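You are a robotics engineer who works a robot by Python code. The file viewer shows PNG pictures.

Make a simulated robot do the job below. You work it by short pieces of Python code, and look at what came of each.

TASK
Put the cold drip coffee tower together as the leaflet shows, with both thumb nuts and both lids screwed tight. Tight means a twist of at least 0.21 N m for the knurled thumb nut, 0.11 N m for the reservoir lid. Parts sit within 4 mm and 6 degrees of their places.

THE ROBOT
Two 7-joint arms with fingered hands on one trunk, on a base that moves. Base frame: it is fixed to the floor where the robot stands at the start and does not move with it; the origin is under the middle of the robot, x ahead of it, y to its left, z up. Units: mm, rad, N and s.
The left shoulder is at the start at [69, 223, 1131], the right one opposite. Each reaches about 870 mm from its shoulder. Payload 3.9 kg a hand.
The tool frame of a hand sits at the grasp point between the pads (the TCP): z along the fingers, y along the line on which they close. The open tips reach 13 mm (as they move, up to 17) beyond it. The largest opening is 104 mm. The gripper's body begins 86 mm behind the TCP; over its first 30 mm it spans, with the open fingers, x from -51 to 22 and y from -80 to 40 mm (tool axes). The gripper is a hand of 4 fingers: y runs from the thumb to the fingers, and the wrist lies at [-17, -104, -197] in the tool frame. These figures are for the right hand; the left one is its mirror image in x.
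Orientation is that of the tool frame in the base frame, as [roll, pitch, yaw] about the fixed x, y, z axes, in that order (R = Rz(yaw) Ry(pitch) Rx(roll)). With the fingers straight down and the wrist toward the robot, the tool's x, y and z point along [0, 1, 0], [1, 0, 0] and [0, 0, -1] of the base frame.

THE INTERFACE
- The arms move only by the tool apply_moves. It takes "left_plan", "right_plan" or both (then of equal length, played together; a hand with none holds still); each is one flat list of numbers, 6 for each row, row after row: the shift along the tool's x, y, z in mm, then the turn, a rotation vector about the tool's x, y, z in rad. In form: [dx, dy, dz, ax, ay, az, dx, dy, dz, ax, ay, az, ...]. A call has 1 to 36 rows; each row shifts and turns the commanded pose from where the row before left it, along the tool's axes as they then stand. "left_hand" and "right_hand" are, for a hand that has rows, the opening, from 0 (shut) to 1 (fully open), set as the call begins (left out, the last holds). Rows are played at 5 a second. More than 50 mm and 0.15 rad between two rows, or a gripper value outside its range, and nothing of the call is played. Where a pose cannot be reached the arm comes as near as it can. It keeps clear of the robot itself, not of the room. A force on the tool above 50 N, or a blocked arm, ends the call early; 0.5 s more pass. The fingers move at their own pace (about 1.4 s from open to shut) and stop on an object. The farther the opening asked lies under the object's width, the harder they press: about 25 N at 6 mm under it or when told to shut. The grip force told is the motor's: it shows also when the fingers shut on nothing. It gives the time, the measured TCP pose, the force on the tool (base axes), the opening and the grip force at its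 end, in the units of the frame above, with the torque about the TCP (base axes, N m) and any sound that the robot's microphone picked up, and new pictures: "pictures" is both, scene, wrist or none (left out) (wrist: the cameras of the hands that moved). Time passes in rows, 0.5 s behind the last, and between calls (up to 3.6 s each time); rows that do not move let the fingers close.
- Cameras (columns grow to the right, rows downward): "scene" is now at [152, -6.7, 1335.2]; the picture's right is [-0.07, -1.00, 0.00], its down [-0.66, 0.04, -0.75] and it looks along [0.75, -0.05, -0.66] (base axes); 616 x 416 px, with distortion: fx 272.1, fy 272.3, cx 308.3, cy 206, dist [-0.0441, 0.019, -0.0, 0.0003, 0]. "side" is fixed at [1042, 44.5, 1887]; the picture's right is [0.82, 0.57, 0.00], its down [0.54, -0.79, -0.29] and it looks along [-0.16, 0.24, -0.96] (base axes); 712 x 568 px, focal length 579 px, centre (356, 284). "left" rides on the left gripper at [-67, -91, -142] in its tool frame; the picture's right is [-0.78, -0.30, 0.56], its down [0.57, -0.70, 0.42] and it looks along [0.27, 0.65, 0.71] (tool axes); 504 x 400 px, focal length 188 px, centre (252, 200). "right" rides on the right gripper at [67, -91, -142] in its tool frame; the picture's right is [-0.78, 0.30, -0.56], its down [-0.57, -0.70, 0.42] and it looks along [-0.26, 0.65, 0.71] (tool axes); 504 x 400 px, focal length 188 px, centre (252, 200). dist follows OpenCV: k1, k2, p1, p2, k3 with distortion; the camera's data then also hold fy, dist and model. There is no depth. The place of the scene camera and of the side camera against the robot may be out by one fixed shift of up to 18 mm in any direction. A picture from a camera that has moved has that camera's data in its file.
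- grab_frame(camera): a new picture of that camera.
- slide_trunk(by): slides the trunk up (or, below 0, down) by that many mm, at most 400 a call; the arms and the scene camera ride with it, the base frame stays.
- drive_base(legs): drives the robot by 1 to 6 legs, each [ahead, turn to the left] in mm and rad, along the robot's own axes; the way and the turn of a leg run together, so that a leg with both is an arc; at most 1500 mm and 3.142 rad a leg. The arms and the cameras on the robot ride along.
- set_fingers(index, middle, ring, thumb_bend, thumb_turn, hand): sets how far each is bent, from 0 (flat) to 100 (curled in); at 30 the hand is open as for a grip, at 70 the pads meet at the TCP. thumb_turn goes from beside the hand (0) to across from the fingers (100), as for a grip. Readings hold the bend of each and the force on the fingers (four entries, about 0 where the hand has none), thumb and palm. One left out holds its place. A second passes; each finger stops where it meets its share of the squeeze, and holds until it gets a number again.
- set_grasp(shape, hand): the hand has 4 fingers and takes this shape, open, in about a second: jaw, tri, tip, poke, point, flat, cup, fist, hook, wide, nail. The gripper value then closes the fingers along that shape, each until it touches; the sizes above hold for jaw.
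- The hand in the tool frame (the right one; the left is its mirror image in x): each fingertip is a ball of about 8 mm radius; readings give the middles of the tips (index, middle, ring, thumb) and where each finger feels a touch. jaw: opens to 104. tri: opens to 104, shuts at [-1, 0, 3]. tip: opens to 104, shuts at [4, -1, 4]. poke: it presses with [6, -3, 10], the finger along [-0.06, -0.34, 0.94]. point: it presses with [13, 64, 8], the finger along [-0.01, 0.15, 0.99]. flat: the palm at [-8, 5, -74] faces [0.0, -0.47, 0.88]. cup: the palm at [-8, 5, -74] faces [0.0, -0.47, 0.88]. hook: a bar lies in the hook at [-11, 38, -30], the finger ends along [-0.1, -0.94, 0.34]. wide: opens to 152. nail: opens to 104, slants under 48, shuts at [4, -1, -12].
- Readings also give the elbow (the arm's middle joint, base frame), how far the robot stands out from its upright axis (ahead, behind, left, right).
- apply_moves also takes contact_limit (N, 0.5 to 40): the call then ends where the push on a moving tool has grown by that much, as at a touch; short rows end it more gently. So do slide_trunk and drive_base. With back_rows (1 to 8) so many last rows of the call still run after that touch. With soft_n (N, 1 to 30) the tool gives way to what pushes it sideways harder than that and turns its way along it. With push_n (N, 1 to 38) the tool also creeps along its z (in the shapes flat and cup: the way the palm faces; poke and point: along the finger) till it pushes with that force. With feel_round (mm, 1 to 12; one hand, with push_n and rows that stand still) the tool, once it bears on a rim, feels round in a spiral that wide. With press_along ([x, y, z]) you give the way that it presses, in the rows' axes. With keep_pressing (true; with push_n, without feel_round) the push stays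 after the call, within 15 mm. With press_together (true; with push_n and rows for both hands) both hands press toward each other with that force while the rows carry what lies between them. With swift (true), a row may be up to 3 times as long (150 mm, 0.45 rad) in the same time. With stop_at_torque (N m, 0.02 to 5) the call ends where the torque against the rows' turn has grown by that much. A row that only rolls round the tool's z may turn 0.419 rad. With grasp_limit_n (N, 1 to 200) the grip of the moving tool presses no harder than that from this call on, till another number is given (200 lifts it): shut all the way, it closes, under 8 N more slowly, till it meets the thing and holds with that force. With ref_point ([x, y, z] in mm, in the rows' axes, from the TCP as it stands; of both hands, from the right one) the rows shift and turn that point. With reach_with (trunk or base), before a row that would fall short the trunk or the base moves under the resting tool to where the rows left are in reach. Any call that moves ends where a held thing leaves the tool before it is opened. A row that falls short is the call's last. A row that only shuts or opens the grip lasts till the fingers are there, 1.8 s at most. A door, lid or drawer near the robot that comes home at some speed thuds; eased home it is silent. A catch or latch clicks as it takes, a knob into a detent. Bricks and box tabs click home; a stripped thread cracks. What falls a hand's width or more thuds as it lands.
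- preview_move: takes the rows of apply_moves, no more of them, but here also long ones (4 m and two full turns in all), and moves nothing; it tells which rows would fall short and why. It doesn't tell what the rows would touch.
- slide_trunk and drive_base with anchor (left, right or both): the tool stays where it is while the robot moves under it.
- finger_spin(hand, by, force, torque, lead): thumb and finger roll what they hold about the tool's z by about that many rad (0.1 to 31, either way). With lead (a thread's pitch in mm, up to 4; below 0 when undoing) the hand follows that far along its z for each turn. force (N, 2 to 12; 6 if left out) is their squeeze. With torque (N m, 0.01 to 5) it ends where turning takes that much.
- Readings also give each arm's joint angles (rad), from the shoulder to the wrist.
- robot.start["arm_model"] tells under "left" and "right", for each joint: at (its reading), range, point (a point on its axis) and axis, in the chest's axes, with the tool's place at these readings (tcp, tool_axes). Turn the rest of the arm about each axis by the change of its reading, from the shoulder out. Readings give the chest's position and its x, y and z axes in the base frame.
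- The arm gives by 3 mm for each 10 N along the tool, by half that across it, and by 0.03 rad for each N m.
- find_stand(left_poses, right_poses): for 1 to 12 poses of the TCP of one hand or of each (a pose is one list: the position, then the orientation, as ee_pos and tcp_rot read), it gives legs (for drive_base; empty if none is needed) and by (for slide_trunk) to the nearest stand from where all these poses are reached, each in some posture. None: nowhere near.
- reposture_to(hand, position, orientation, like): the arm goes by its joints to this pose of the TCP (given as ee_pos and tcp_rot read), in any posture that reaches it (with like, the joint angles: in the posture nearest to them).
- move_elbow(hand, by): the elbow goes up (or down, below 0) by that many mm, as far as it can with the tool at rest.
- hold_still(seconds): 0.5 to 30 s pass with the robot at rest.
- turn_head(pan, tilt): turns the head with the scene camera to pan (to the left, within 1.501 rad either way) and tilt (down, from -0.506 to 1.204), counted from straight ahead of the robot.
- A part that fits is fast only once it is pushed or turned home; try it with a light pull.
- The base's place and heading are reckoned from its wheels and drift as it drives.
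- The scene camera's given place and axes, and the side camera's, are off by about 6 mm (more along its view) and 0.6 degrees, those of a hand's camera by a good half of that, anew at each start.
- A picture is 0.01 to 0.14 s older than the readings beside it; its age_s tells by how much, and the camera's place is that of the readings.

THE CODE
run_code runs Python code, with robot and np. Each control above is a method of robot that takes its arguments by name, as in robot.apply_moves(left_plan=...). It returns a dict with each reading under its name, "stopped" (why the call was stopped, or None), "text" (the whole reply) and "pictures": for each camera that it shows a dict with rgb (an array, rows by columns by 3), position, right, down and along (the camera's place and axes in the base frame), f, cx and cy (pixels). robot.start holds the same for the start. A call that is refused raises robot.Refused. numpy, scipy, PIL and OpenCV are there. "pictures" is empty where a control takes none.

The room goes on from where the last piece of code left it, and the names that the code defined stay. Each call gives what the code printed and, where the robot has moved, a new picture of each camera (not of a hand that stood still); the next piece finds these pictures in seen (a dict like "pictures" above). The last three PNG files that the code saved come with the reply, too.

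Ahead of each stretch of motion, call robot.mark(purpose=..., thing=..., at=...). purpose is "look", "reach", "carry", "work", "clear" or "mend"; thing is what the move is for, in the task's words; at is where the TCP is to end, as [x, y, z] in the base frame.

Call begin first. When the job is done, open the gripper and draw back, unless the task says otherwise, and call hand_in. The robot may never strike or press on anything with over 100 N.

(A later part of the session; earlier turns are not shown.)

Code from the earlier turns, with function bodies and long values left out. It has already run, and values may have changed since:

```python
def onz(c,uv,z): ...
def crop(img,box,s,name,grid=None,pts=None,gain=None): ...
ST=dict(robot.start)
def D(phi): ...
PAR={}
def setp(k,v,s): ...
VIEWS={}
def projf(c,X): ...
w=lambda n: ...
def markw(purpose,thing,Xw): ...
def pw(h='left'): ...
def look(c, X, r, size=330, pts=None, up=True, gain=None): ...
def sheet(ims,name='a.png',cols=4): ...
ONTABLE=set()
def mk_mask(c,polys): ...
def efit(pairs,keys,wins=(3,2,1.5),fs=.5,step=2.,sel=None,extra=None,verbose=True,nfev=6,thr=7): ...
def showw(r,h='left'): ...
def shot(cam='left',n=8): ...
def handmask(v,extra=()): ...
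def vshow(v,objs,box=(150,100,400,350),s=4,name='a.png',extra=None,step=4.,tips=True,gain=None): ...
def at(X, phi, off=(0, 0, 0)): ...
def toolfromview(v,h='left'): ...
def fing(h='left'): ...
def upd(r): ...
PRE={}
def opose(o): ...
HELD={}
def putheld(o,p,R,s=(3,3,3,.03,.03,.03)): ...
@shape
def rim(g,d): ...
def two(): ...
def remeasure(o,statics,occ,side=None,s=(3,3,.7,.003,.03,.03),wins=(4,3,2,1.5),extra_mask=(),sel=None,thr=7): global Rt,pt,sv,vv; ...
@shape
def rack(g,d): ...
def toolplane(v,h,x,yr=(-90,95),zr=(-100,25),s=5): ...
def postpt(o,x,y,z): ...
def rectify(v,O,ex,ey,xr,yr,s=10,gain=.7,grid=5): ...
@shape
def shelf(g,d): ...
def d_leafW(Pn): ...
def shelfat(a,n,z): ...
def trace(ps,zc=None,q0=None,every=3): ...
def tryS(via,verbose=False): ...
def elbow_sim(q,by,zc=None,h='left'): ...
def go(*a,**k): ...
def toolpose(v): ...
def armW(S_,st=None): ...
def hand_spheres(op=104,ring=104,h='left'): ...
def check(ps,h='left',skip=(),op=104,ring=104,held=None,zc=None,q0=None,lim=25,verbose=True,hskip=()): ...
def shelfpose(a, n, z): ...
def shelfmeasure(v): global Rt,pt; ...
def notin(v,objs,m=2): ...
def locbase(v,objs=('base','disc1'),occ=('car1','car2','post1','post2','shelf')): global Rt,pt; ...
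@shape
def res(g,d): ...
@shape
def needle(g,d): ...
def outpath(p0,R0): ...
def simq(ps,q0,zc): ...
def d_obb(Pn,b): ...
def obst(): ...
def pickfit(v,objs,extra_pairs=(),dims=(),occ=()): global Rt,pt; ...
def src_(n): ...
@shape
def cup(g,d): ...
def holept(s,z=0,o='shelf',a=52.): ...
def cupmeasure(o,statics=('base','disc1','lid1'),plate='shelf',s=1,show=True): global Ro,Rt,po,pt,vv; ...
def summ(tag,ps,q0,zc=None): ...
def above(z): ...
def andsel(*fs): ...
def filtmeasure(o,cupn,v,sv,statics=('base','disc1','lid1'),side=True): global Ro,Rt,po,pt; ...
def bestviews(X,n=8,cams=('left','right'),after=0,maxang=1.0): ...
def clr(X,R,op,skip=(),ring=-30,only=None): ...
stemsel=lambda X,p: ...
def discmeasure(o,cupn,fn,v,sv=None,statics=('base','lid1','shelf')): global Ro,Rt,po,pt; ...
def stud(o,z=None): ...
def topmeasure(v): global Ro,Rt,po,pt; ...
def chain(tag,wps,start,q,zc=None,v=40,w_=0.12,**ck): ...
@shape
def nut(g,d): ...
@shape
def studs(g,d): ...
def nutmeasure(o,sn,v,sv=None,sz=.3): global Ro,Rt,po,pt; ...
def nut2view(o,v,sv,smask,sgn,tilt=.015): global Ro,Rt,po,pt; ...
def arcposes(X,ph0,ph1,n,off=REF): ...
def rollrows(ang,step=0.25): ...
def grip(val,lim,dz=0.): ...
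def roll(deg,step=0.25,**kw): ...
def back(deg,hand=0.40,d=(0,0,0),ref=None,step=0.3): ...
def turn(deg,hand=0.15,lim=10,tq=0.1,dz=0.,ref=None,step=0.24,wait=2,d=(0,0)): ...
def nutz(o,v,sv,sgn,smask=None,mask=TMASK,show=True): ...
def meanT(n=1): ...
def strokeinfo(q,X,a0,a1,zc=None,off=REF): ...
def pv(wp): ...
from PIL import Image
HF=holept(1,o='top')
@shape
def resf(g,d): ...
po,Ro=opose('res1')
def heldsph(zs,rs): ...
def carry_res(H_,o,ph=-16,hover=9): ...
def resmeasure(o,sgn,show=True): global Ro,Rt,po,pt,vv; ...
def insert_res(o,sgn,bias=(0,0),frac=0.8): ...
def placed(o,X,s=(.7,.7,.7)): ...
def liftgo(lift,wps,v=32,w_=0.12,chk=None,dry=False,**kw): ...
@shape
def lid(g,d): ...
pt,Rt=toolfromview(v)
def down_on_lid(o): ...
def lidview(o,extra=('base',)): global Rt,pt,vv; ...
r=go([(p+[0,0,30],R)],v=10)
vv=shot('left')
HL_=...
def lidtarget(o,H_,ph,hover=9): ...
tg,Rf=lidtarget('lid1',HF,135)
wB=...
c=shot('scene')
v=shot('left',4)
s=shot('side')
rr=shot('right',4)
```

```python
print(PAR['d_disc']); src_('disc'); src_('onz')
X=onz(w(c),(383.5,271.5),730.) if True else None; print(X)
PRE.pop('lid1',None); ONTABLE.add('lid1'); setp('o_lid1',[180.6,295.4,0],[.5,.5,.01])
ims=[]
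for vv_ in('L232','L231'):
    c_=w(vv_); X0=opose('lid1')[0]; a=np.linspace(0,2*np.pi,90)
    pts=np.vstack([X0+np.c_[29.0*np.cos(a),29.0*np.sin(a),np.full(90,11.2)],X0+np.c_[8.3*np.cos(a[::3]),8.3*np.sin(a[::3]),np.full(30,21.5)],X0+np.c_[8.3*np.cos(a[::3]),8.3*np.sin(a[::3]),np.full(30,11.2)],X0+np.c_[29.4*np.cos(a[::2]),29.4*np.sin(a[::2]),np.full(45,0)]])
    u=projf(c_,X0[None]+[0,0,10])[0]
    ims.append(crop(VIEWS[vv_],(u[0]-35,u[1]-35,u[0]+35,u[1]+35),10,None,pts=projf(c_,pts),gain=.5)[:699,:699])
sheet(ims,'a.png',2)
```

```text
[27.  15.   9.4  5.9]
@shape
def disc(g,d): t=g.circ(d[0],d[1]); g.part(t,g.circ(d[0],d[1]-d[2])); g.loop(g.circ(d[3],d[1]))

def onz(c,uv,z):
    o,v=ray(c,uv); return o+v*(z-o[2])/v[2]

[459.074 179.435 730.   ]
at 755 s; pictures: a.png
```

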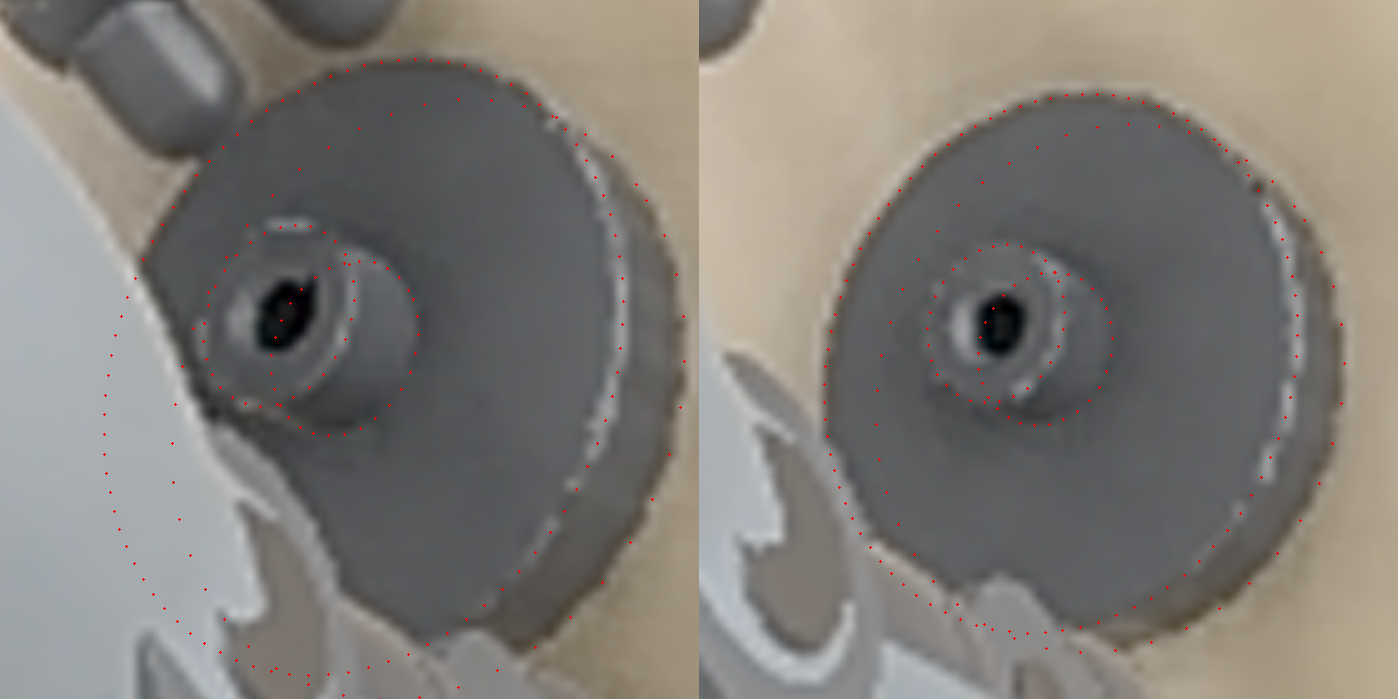

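```python
setp('o_lid1',[459,179.5,0],[6,6,.01]); 
setp('v_'+c,np.zeros(6),[2,2,3,.002,.002,.002])
print(efit([(c,'lid1'),(c,'rack')],['o_lid1','v_'+c],wins=(3,2,1.5),fs=.4))
L1_=opose('lid1')[0]; PHL=25
markw('mend','reservoir lid',L1_+[0,0,50])
r=upd(robot.set_grasp(shape='nail',hand='left')); showw(r); fing()
wA=[(np.array([360,240,960.]),D(62)),(at([L1_[0],L1_[1],835.],PHL,(-4,-1,0)),D(PHL))]
q1=go(wA,v=42,chk=dict(op=72,ring=-30,lim=40),dry=True)
s,q2=chain('down',[(at([L1_[0],L1_[1],733.],PHL,(-4,-1,0)),D(PHL))],(wA[-1][0]-[0,0,60],D(PHL)),q1,ST['chest position'][2]-60,v=10,op=30,ring=-30,skip=('lid1',))
```

```text
o_lid1 [455.057 181.568  -0.   ]
{('C235', 'lid1'): (28, 0.06), ('C235', 'rack'): (269, 0.36)}
t 755.9 l p [286.  354.4 992.5] phi 89.7 tilt [ 0.3 -0.4] F [-0.7  0.3 -0.5] T [-0.02 -0.07  0.  ] w 98.5 gf 0.1 elb [ -76.  284. 1208.] q [-0.44  0.25 -0.37  1.98 -0.53 -1.66  1.82] zc 1475.2
  tips [[-12.1, 57.1, 3.5], [11.4, -3.3, -41.4], [30.7, -7.4, -54.5], [-0.2, -58.6, 1.9]] touch None ff [0.0, 0.0, 0.0, 0.0, 0.1, 0.0] bend [32.0, 90.0, 95.0, 30.0, 98.0]
rows 11 ikfail [] q [ 0.11  0.28 -0.84  1.14 -0.47 -0.86  1.57] min|q6| 0.86 elbow [  83.  298. 1195.] near {('hand', 'leaflet'): (3, 4)}
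down 6 bad 0 maxstep 0.06 q [ 0.18  0.21 -0.87  0.89 -0.55 -0.74  1.71] minq6 0.74 maxq4 1.12
rows 6 ikfail [] q [ 0.18  0.21 -0.87  0.89 -0.55 -0.74  1.71] min|q6| 0.74 elbow [ 103.  277. 1136.] near {('hand', 'table'): (0, 5)}
at 756 s; pictures: scene, left, side
```

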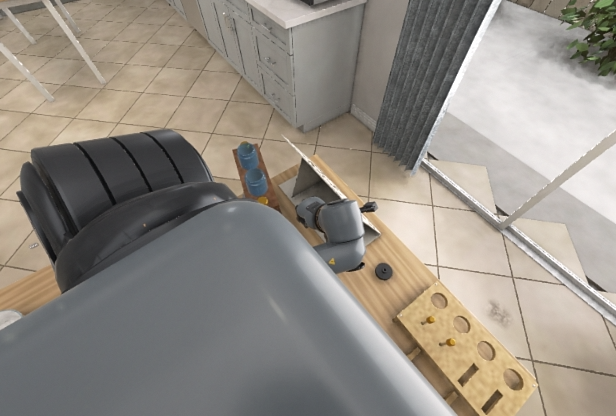

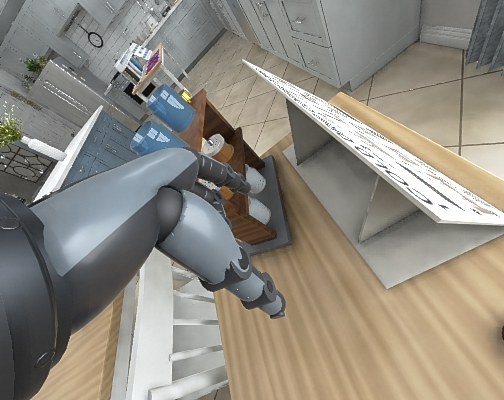

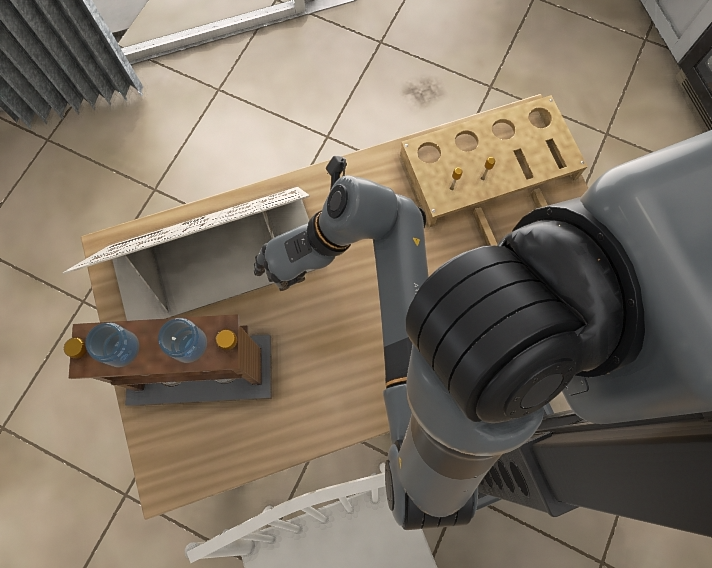

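```python
wA=[(np.array([320,215,965.]),D(62)),(at([L1_[0],L1_[1],830.],PHL,(-4,-1,0)),D(PHL))]
r=go(wA,v=42,hand=0.28,chk=dict(op=72,ring=-30,lim=40)); fing()
r=upd(robot.slide_trunk(by=-62)); showw(r); fing()
vv=shot('left'); handmask(vv); setp('v_'+vv,np.zeros(6),[1.5,1.5,1.2,.003,.003,.003]); setp('o_lid1',PAR['o_lid1'],[5,5,.01])
print(efit([(vv,'rack')],['v_'+vv],wins=(3,2,1.5),fs=.4,verbose=False)); print(efit([(vv,'lid1')],['o_lid1'],wins=(4,3,2,1.5),fs=.4)); pt,Rt=toolfromview(vv); print('view-reading',(pt-pw()[0]).round(1),'lid in hand',(Rt.T@(opose('lid1')[0]-pt)).round(1))
vshow(vv,['lid1','rack'],box=(180,160,330,310),s=6,name='a.png',gain=.7)
```

```text
rows 11 ikfail [] q [ 0.12  0.28 -0.85  1.12 -0.47 -0.85  1.59] min|q6| 0.85 elbow [  86.  296. 1195.] near {('hand', 'leaflet'): (35, 5)}
t 758.6 l p [453.3 183.8 828.9] phi 24.9 tilt [-0.3  0. ] F [ 0.7 -0.4  0.3] T [0.   0.   0.01] w 30.0 gf 0.0 elb [  87.  294. 1195.] q [ 0.11  0.27 -0.84  1.12 -0.48 -0.85  1.57] zc 1475.7
  tips [[-9.0, 22.3, -12.5], [11.4, -4.5, -44.8], [30.7, -7.4, -54.5], [-0.6, -23.2, -12.8]] touch None ff [0.1, 0.1, 0.1, 0.1, 0.0, 0.0] bend [71.0, 93.0, 95.0, 50.0, 100.0]
t 760.0 l p [452.6 185.2 769. ] phi 25.0 tilt [-0.3 -0. ] F [0.  0.1 0.1] T [0.01 0.03 0.  ] w 30.0 gf 0.1 elb [  85.  299. 1134.] q [ 0.11  0.28 -0.84  1.13 -0.47 -0.86  1.58] zc 1413.4
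  tips [[-9.0, 22.3, -12.5], [11.4, -4.5, -44.8], [30.7, -7.4, -54.5], [-0.6, -23.2, -12.8]] touch None ff [0.0, 0.0, 0.1, 0.0, 0.0, 0.0] bend [71.0, 93.0, 95.0, 50.0, 100.0]
Traceback (most recent call last):
  File "code32", line 36, in efit
    sd=solve(res,keys,fs=fs*win/wins[-1],nfev=nfev)
  File "code20", line 67, in solve
    s=least_squares(f,np.zeros(len(x0)),max_nfev=nfev,diff_step=None,x_scale=1.,ftol=1e-5); Pm=un(s.x)
  File "code20", line 64, in f
    Pm=un(x); r=resfun(Pm)/fs
                ~~~~~~^^^^
  File "code32", line 35, in res
    return np.concatenate(out)
           ~~~~~~~~~~~~~~^^^^^
ValueError: need at least one array to concatenate
at 760 s; pictures: scene, right, left, side
```

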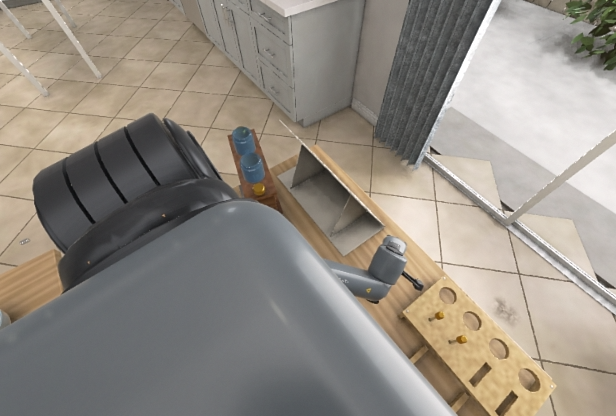

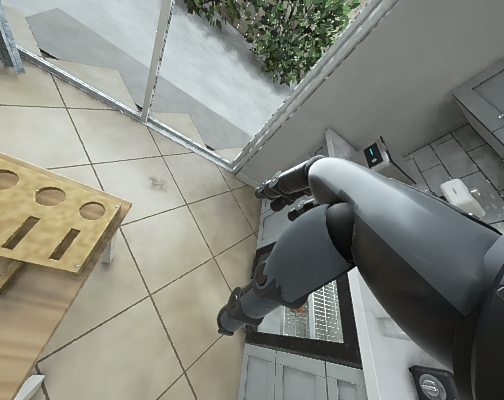

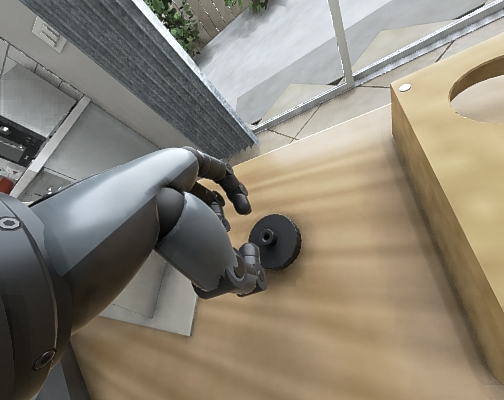

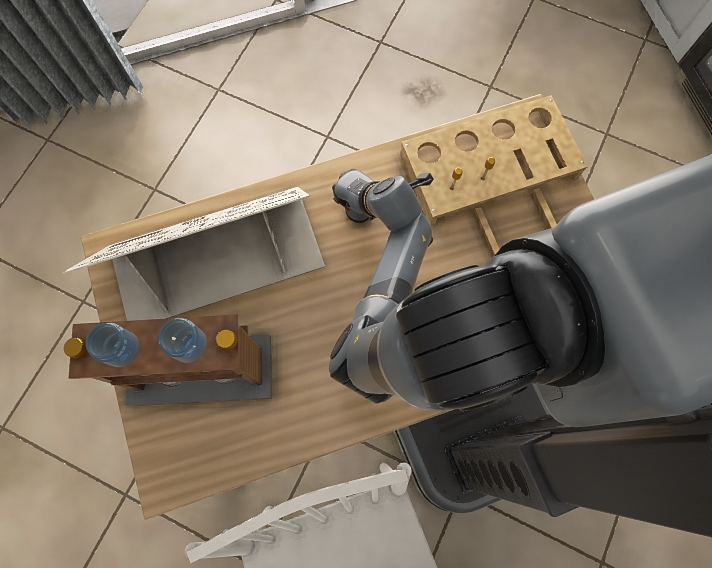

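```python
setp('v_'+vv,[0.5,0,0.5,0,0,0],[.6,.6,.6,.0012,.0012,.0012])
print(efit([(vv,'lid1')],['o_lid1'],wins=(4,3,2,1.5),fs=.4)); pt,Rt=toolfromview(vv); print('view-reading',(pt-pw()[0]).round(1),'lid in hand',(Rt.T@(opose('lid1')[0]-pt)).round(1))
vshow(vv,['lid1'],box=(190,160,320,305),s=7,name='a.png',gain=.6)
c=shot('scene'); s=shot('side')
sheet([look(s,pw()[0]+[0,0,10],60,500,gain=.7),look(c,pw()[0]+[0,0,10],60,500,gain=.7)],'b.png',2)
```

```text
o_lid1 [458.004 181.802   0.   ]
{('L239', 'lid1'): (69, 0.23)}
view-reading [ 0.3 -0.7 -0.1] lid in hand [-4.7  3.7 46.9]
at 760 s; pictures: a.png, b.png
```

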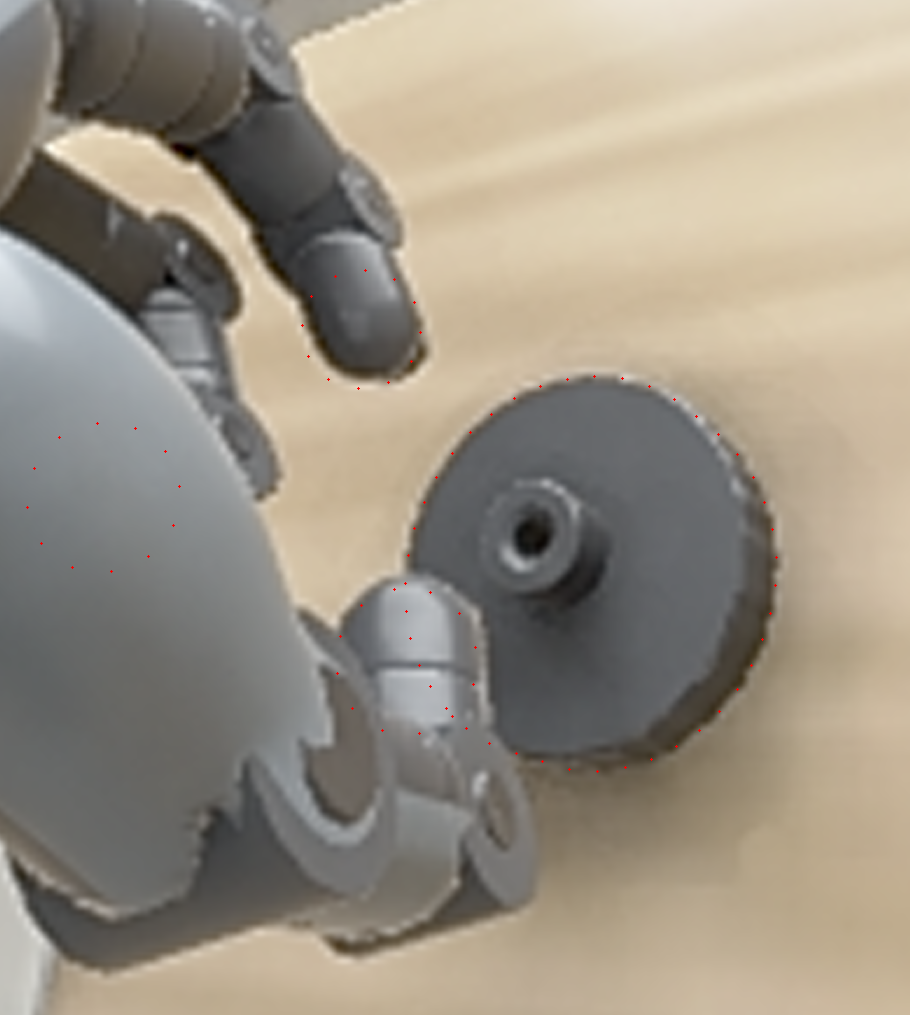

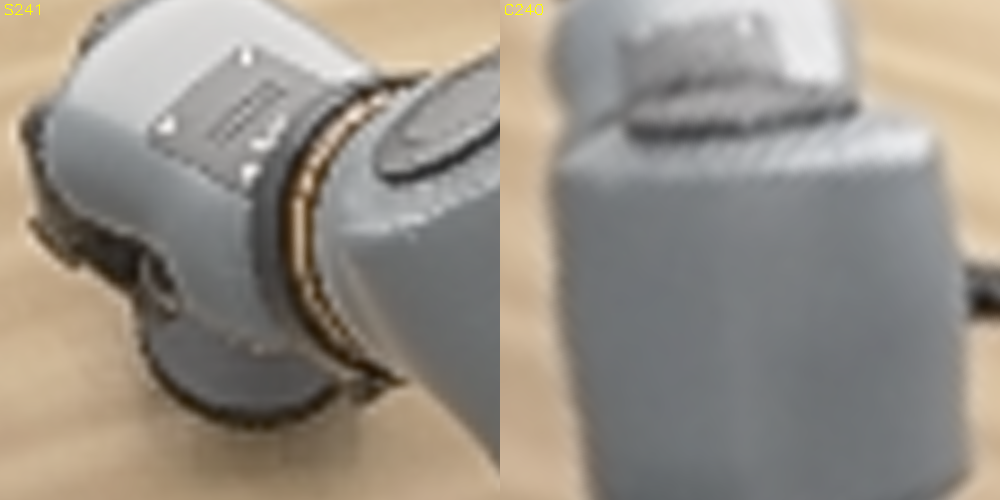

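```python
def nails_down(o,cx=-4.5,cy=-0.5):
    e=Rt.T@(opose(o)[0]-pt); dx,dy=e[0]-cx,e[1]-cy; H_=e[2]-6.7
    n=int((H_-5)//5); rows=[]
    for i in range(n): rows+=[dx/3*(i<3),dy/3*(i<3),(H_-5)/n,0,0,0]
    for dz in(2.5,1.5,1.5,1.5,1.5,1.5): rows+=[0,0,dz,0,0,0]
    r=upd(robot.apply_moves(left_plan=[float(x) for x in rows],contact_limit=2.5)); showw(r); fing(); return r
markw('mend','reservoir lid',opose('lid1')[0]+[0,0,7])
nails_down('lid1')
def lidview2(o):
    global pt,Rt,vv
    vv=shot('left'); handmask(vv); setp('v_'+vv,[.5,0,.5,0,0,0],[1.5,1.5,1.,.001,.001,.001])
    print(efit([(vv,o)],['v_'+vv],wins=(3,2,1.5),fs=.4,verbose=False)); pt,Rt=toolfromview(vv); print('view-reading',(pt-pw()[0]).round(1),'lid in hand',(Rt.T@(opose(o)[0]-pt)).round(1))
    vshow(vv,[o],box=(200,175,310,285),s=8,name='a.png',gain=.6)
lidview2('lid1')
```

```text
t 762.9 l p [456.7 185.  726.9] phi 25.1 tilt [-0.1 -0. ] F [-0.2  0.7  1.6] T [-0.02 -0.02  0.  ] w 29.0 gf 0.2 elb [ 107.  271. 1134.] q [ 0.19  0.2  -0.87  0.86 -0.55 -0.72  1.72] zc 1413.3
   > stopped in row 12 (left hand): the force on the tool changed by as much as was asked; the commanded pose now lies on the row's line, as far along as the tool got
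  tips [[-9.4, 21.4, -11.6], [11.4, -4.5, -44.8], [30.7, -7.4, -54.5], [-0.6, -23.2, -12.8]] touch [[-12.8, 18.4, -2.6], None, None, None] ff [1.7, 0.0, 0.0, 0.0, 0.0, 0.0] bend [71.0, 93.0, 95.0, 50.0, 100.0]
{('L242', 'lid1'): (46, 0.14)}
view-reading [0.9 0.3 1.4] lid in hand [-3.3 -1.1  6.2]
at 763 s; pictures: scene, left, side, a.png
```

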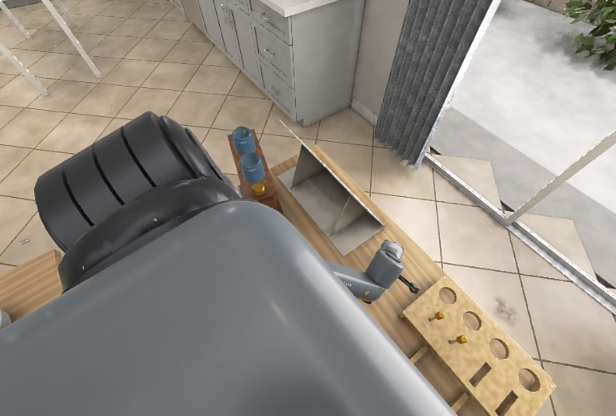

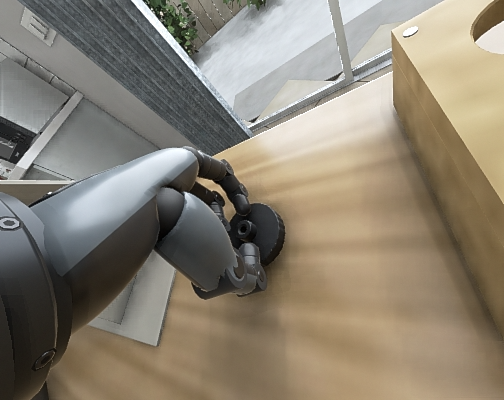

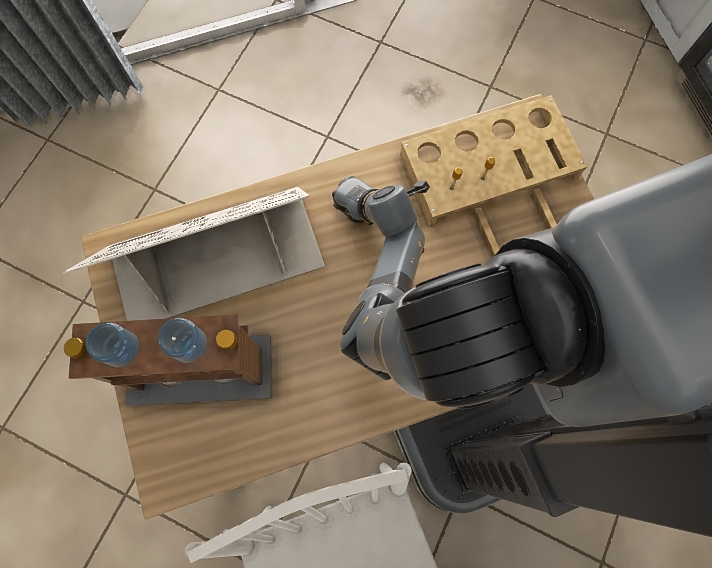

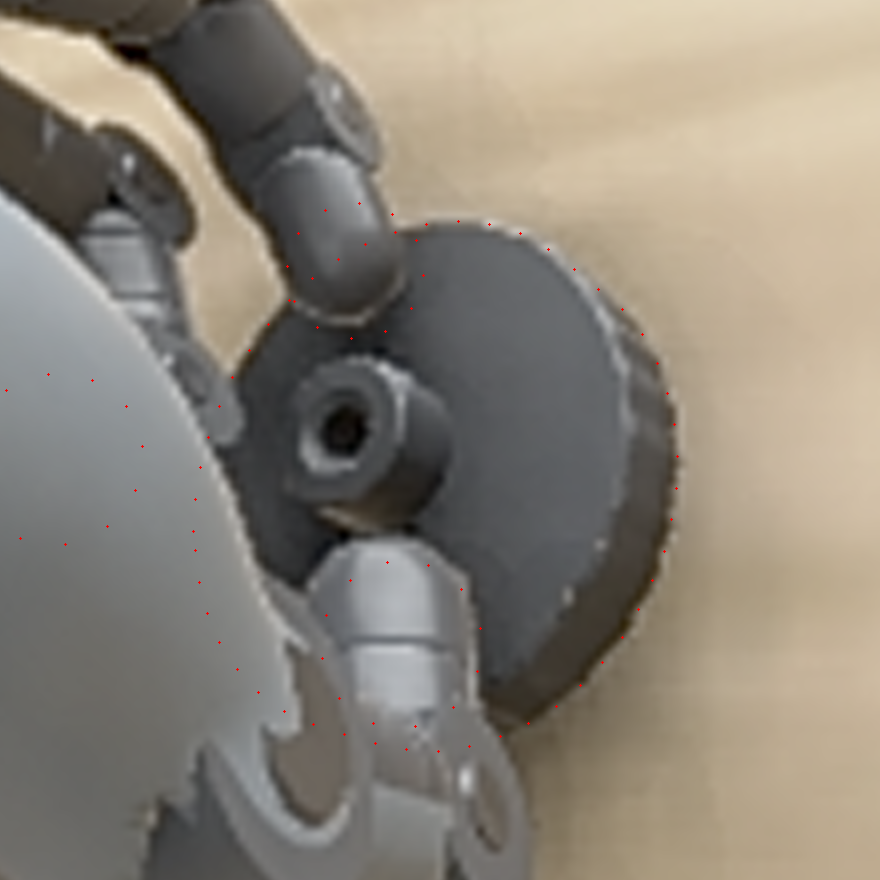

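```python
r=upd(robot.apply_moves(left_plan=[0.5,0,0,0,0,0]+[0.]*6*3,left_hand=0.0,grasp_limit_n=5,push_n=3)); showw(r); fing()
lidview2('lid1')
```

```text
t 764.8 l p [456.2 185.9 728.2] phi 25.1 tilt [-0.1 -0. ] F [-0.5  0.5  2.3] T [ 0.01 -0.01  0.05] w 11.2 gf 5.4 elb [ 108.  270. 1136.] q [ 0.19  0.2  -0.87  0.86 -0.55 -0.72  1.72] zc 1413.4
  tips [[-8.3, 9.5, -12.0], [11.8, -2.9, -53.5], [29.5, -5.7, -61.3], [-0.5, -16.9, -12.4]] touch [[-6.8, 7.2, -8.2], None, None, [-0.8, -10.3, -11.8]] ff [5.8, 0.0, 0.0, 0.1, 5.1, 0.0] bend [74.0, 98.0, 100.0, 50.0, 100.0]
{('L243', 'lid1'): (51, 0.21)}
view-reading [ 3.1 -0.3  0.6] lid in hand [-2.8 -2.7  6.8]
at 765 s; pictures: scene, left, side, a.png
```

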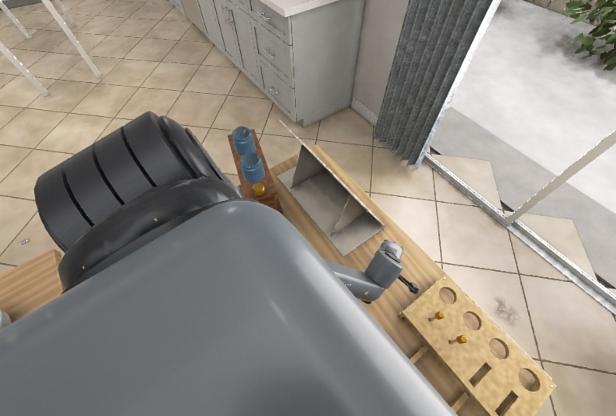

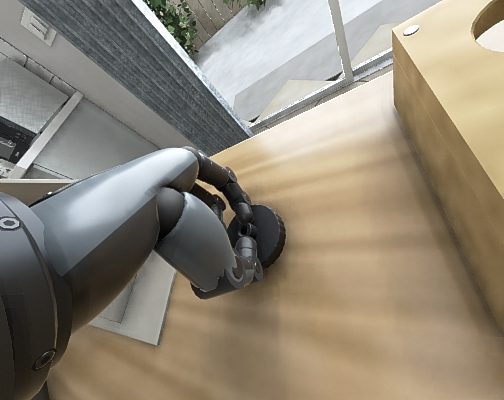

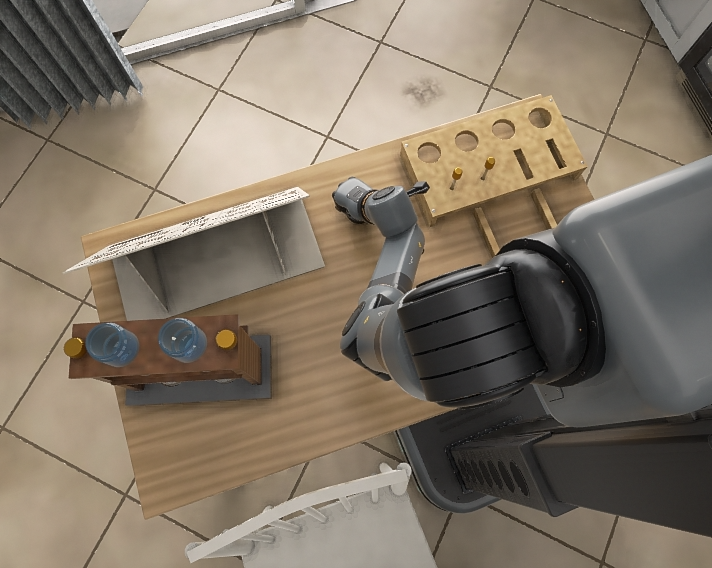

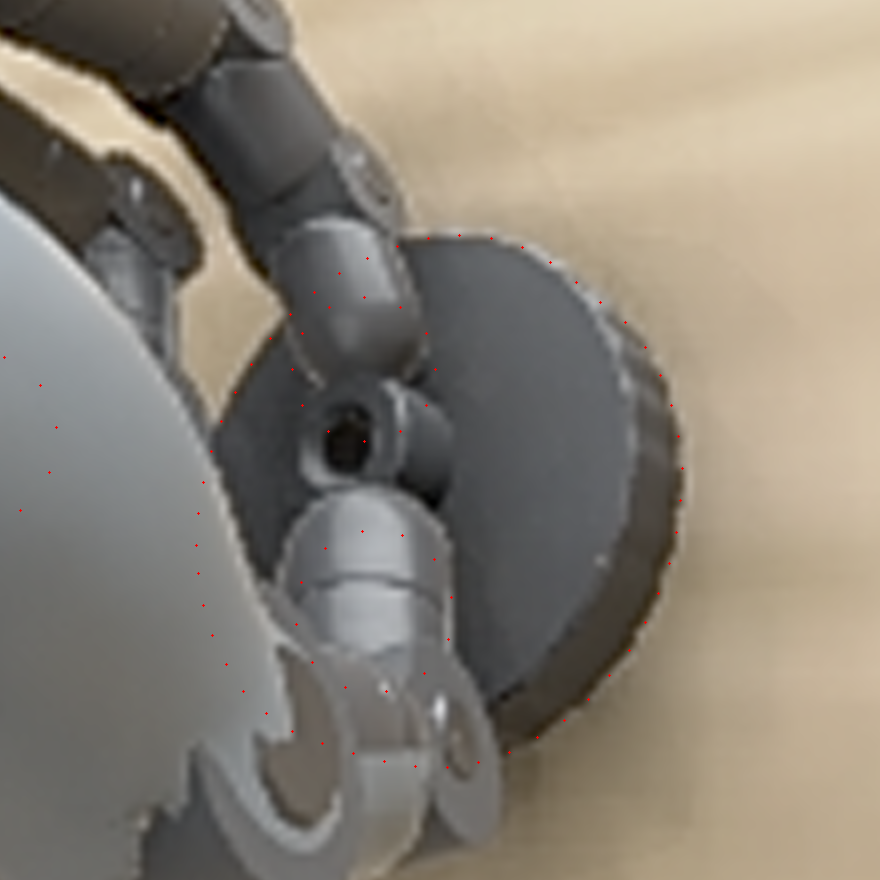

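```python
p,R=pw(); X=pt+Rt@(Rt.T@(opose('lid1')[0]-pt)); dview=pt-p
r=upd(robot.apply_moves(left_plan=[0.]*12+[0,0,-8,0,0,0]+[0,0,-16,0,0,0],left_hand=0.30)); showw(r)
r=upd(robot.set_grasp(shape='tri',hand='left')); showw(r); fing()
vv=shot('left'); handmask(vv); setp('v_'+vv,[0.5,0,0.5,0,0,0],[.6,.6,.6,.0012,.0012,.0012]); setp('o_lid1',PAR['o_lid1'],[5,5,.01])
print(efit([(vv,'lid1')],['o_lid1'],wins=(4,3,2,1.5),fs=.4)); pt,Rt=toolfromview(vv); print('view-reading',(pt-pw()[0]).round(1),'lid in hand',(Rt.T@(opose('lid1')[0]-pt)).round(1))
vshow(vv,['lid1'],box=(190,160,320,305),s=6,name='a.png',gain=.6)
```

```text
t 767.1 l p [455.2 186.7 749.4] phi 25.1 tilt [-0.2 -0. ] F [0.6 1.1 0.7] T [-0.05  0.   -0.01] w 31.3 gf 0.1 elb [  94.  286. 1133.] q [ 0.14  0.24 -0.84  1.01 -0.5  -0.79  1.62] zc 1413.3
t 768.0 l p [455.2 186.5 749.6] phi 25.1 tilt [-0.2 -0. ] F [-0.1 -0.2 -0.6] T [ 0.   -0.02 -0.01] w 93.3 gf 0.2 elb [  94.  286. 1133.] q [ 0.14  0.24 -0.84  1.01 -0.5  -0.79  1.62] zc 1413.4
  tips [[-12.7, 58.4, 3.0], [10.7, 55.8, 4.2], [30.6, -7.1, -54.0], [-0.3, -57.9, 1.5]] touch None ff [0.0, 0.0, 0.0, 0.0, 0.1, 0.0] bend [31.0, 33.0, 95.0, 34.0, 98.0]
  o_lid1 [454.943 181.845   0.001]
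{('L244', 'lid1'): (58, 0.22)}
view-reading [ 1.1 -0.8  1.3] lid in hand [-3.  -2.7 28.9]
at 768 s; pictures: scene, left, side, a.png
```

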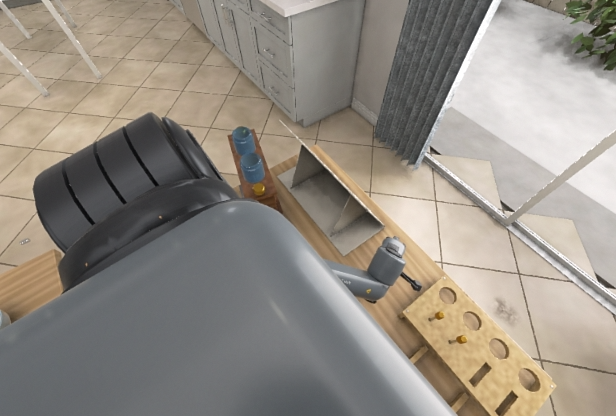

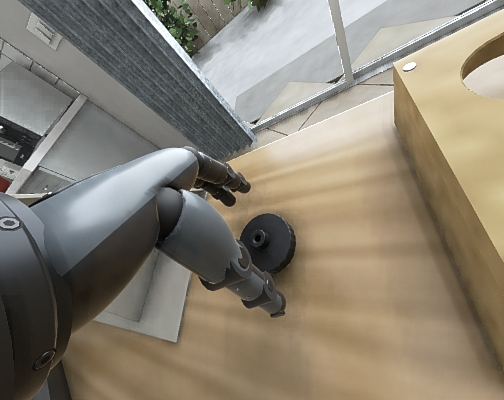

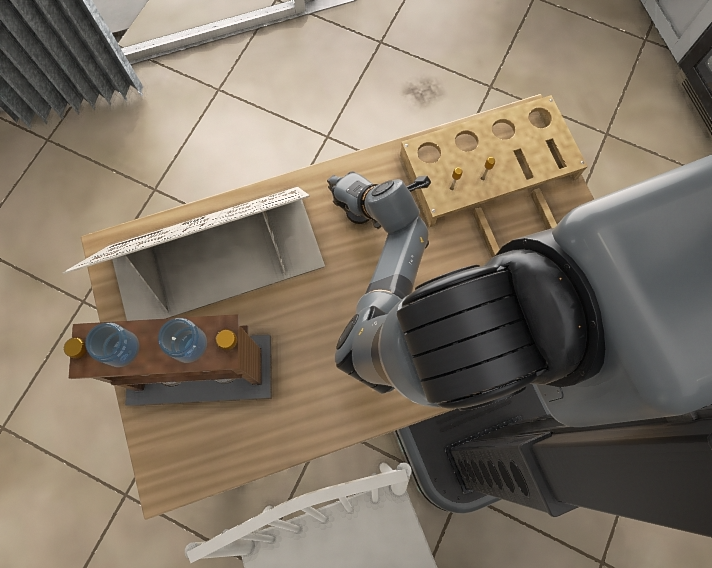

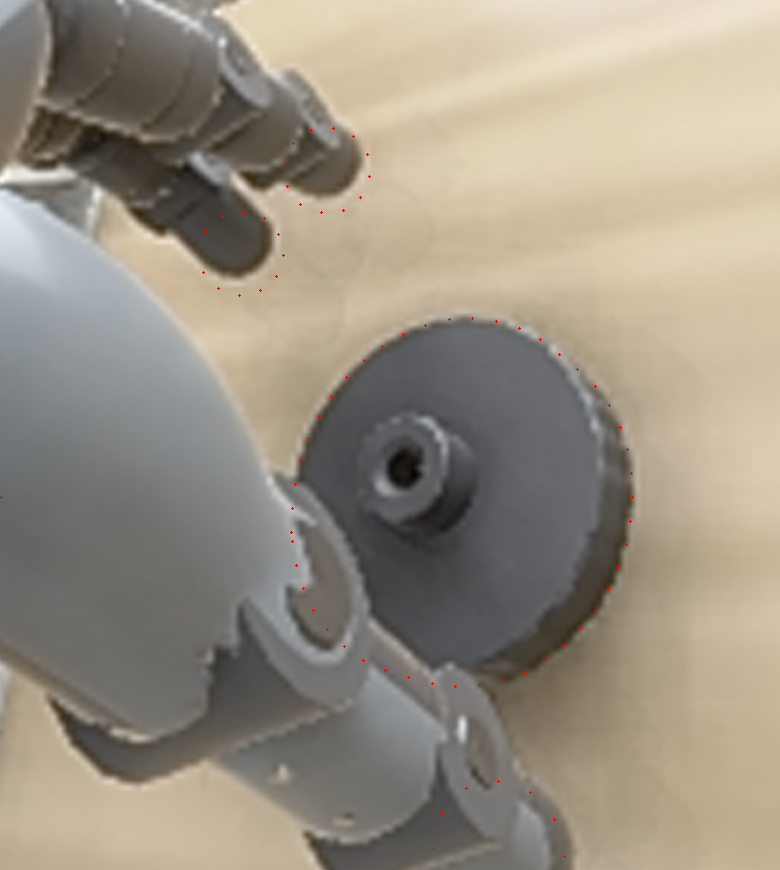

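```python
def down_on_lid2(o,tilt=-0.035):
    e=Rt.T@(opose(o)[0]-pt); dx,dy=e[0]-.7,e[1]-.0; H_=e[2]-12.0
    n=max(3,int((H_-4)//5)); rows=[]
    for i in range(n): rows+=[dx/3*(i<3),dy/3*(i<3)-0.45/3*(i<3),(H_-4)/n,tilt/3*(i<3),0,0]
    for dz in(2.,1.5,1.5,1.5,1.5): rows+=[0,0,dz,0,0,0]
    r=upd(robot.apply_moves(left_plan=[float(x) for x in rows],left_hand=0.60,contact_limit=5)); showw(r); fing(); return r
markw('mend','reservoir lid',opose('lid1')[0]+[0,0,11])
down_on_lid2('lid1'); lidview2('lid1')
```

```text
t 770.1 l p [455.5 181.5 733.6] phi 25.1 tilt [1.7 0.8] F [ 0.5 -0.6 -0.6] T [-0.01  0.01  0.01] w 60.8 gf 0.1 elb [ 101.  276. 1134.] q [ 0.17  0.2  -0.87  0.88 -0.61 -0.74  1.76] zc 1412.3
   > stopped in row 8 (left hand): the force on the tool changed by as much as was asked; the commanded pose now lies on the row's line, as far along as the tool got
  tips [[-10.4, 38.9, 3.6], [10.9, 38.8, 4.0], [30.6, -7.1, -54.0], [0.6, -40.0, 1.4]] touch None ff [0.0, 0.0, 0.1, 0.0, 0.1, 0.0] bend [46.0, 46.0, 95.0, 48.0, 100.0]
{('L245', 'lid1'): (35, 0.16)}
view-reading [ 1.5 -0.5  1.4] lid in hand [ 1.6 -2.  12.9]
at 770 s; pictures: scene, left, side, a.png
```

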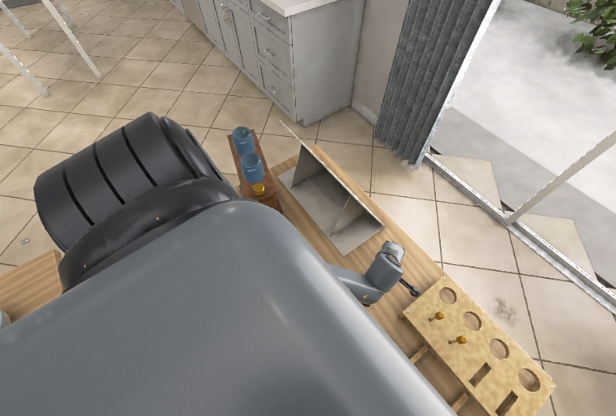

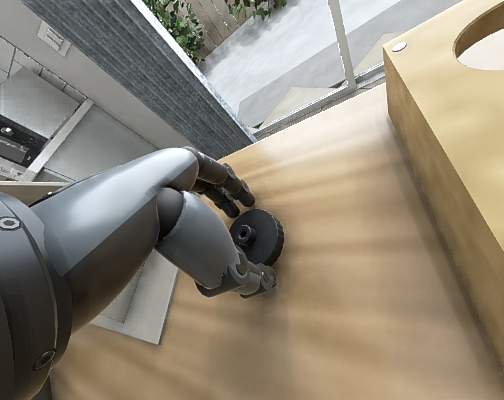

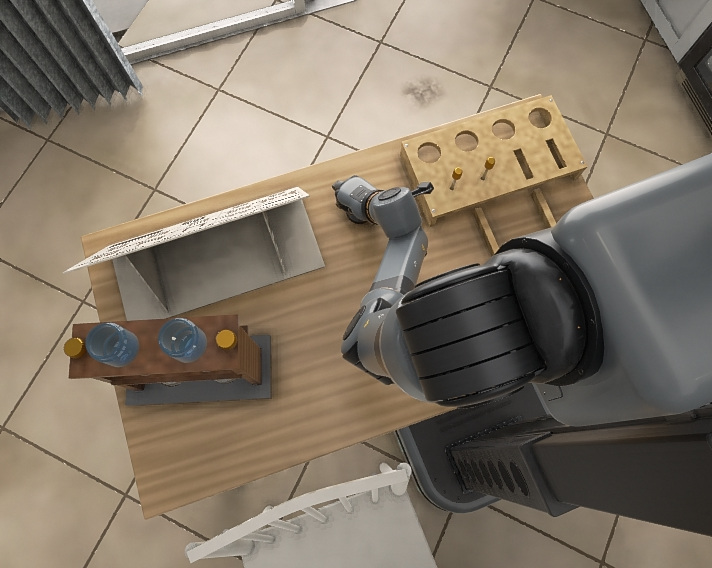

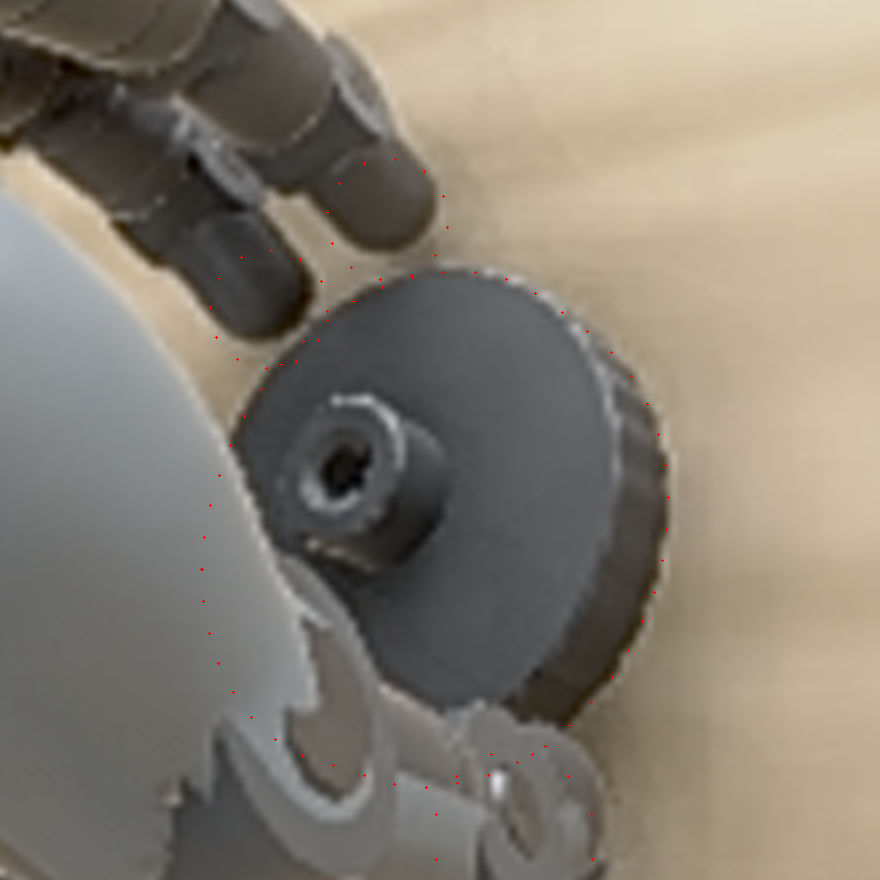

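```python
r=upd(robot.apply_moves(left_plan=[0.9,-1.6,0.5,0,0,0]+[0.]*6*3,push_n=7)); showw(r); fing()
```

```text
t 771.4 l p [455.9 182.  733.1] phi 25.0 tilt [1.5 0.4] F [1.  1.6 8.7] T [-0.2   0.28  0.01] w 64.2 gf 0.1 elb [ 102.  275. 1131.] q [ 0.16  0.2  -0.86  0.89 -0.61 -0.74  1.75] zc 1411.9
  tips [[-10.4, 38.9, 3.6], [10.9, 38.8, 4.0], [30.6, -7.1, -54.0], [-0.2, -38.6, 4.0]] touch [None, None, None, [-3.6, -43.6, 13.5]] ff [0.1, 0.0, 0.0, 0.0, 8.9, 0.1] bend [46.0, 46.0, 95.0, 44.0, 100.0]
at 771 s; pictures: scene, left, side
```

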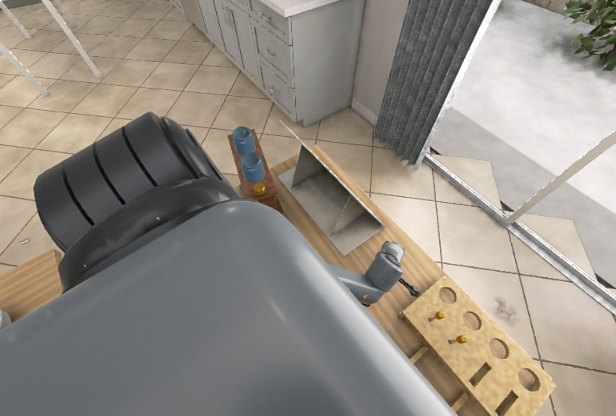

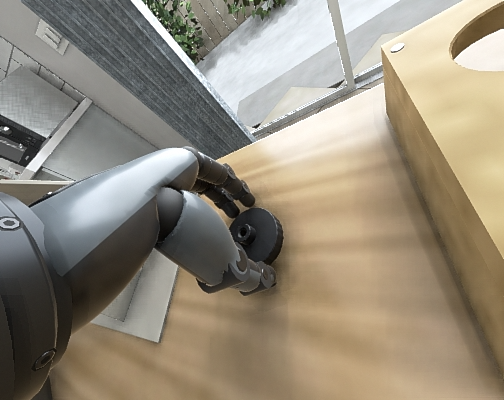

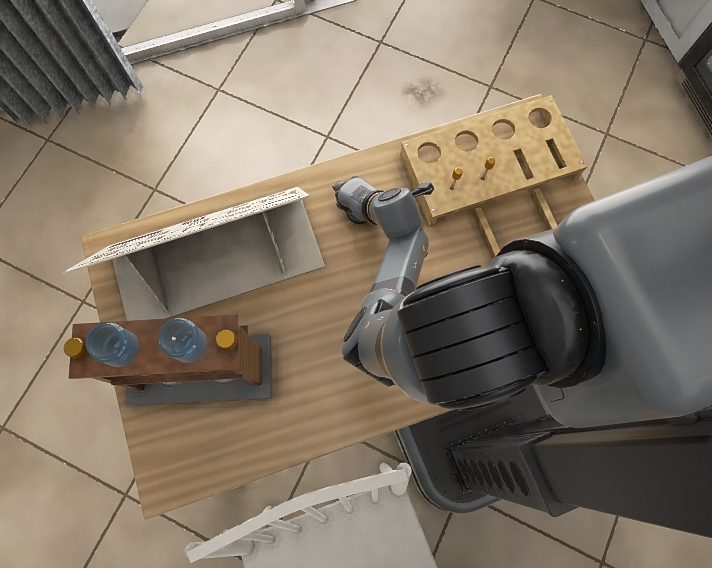

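```python
s=shot('side')
X=np.array([300,-70,735.]); bv=bestviews(X); print(bv)
ims=[rectify(v_,np.array([0,0,740.]),np.array([1.,0,0]),np.array([0,1.,0]),(130,400),(-260,10),s=2.2,gain=.8,grid=20) for v_ in [b[1] for b in bv[:6]]]
sheet(ims,'a.png',3)
ims=[look(b[1],X,r=130,size=440,gain=.8) for b in bv[:6]]; sheet(ims,'b.png',3)
```

```text
[(178, 'L102', 63), (215, 'L103', 67), (221, 'L101', 65), (248, 'L159', 40), (268, 'L157', 46), (280, 'L169', 31), (300, 'L167', 37), (328, 'L99', 70)]
at 771 s; pictures: a.png, b.png
```

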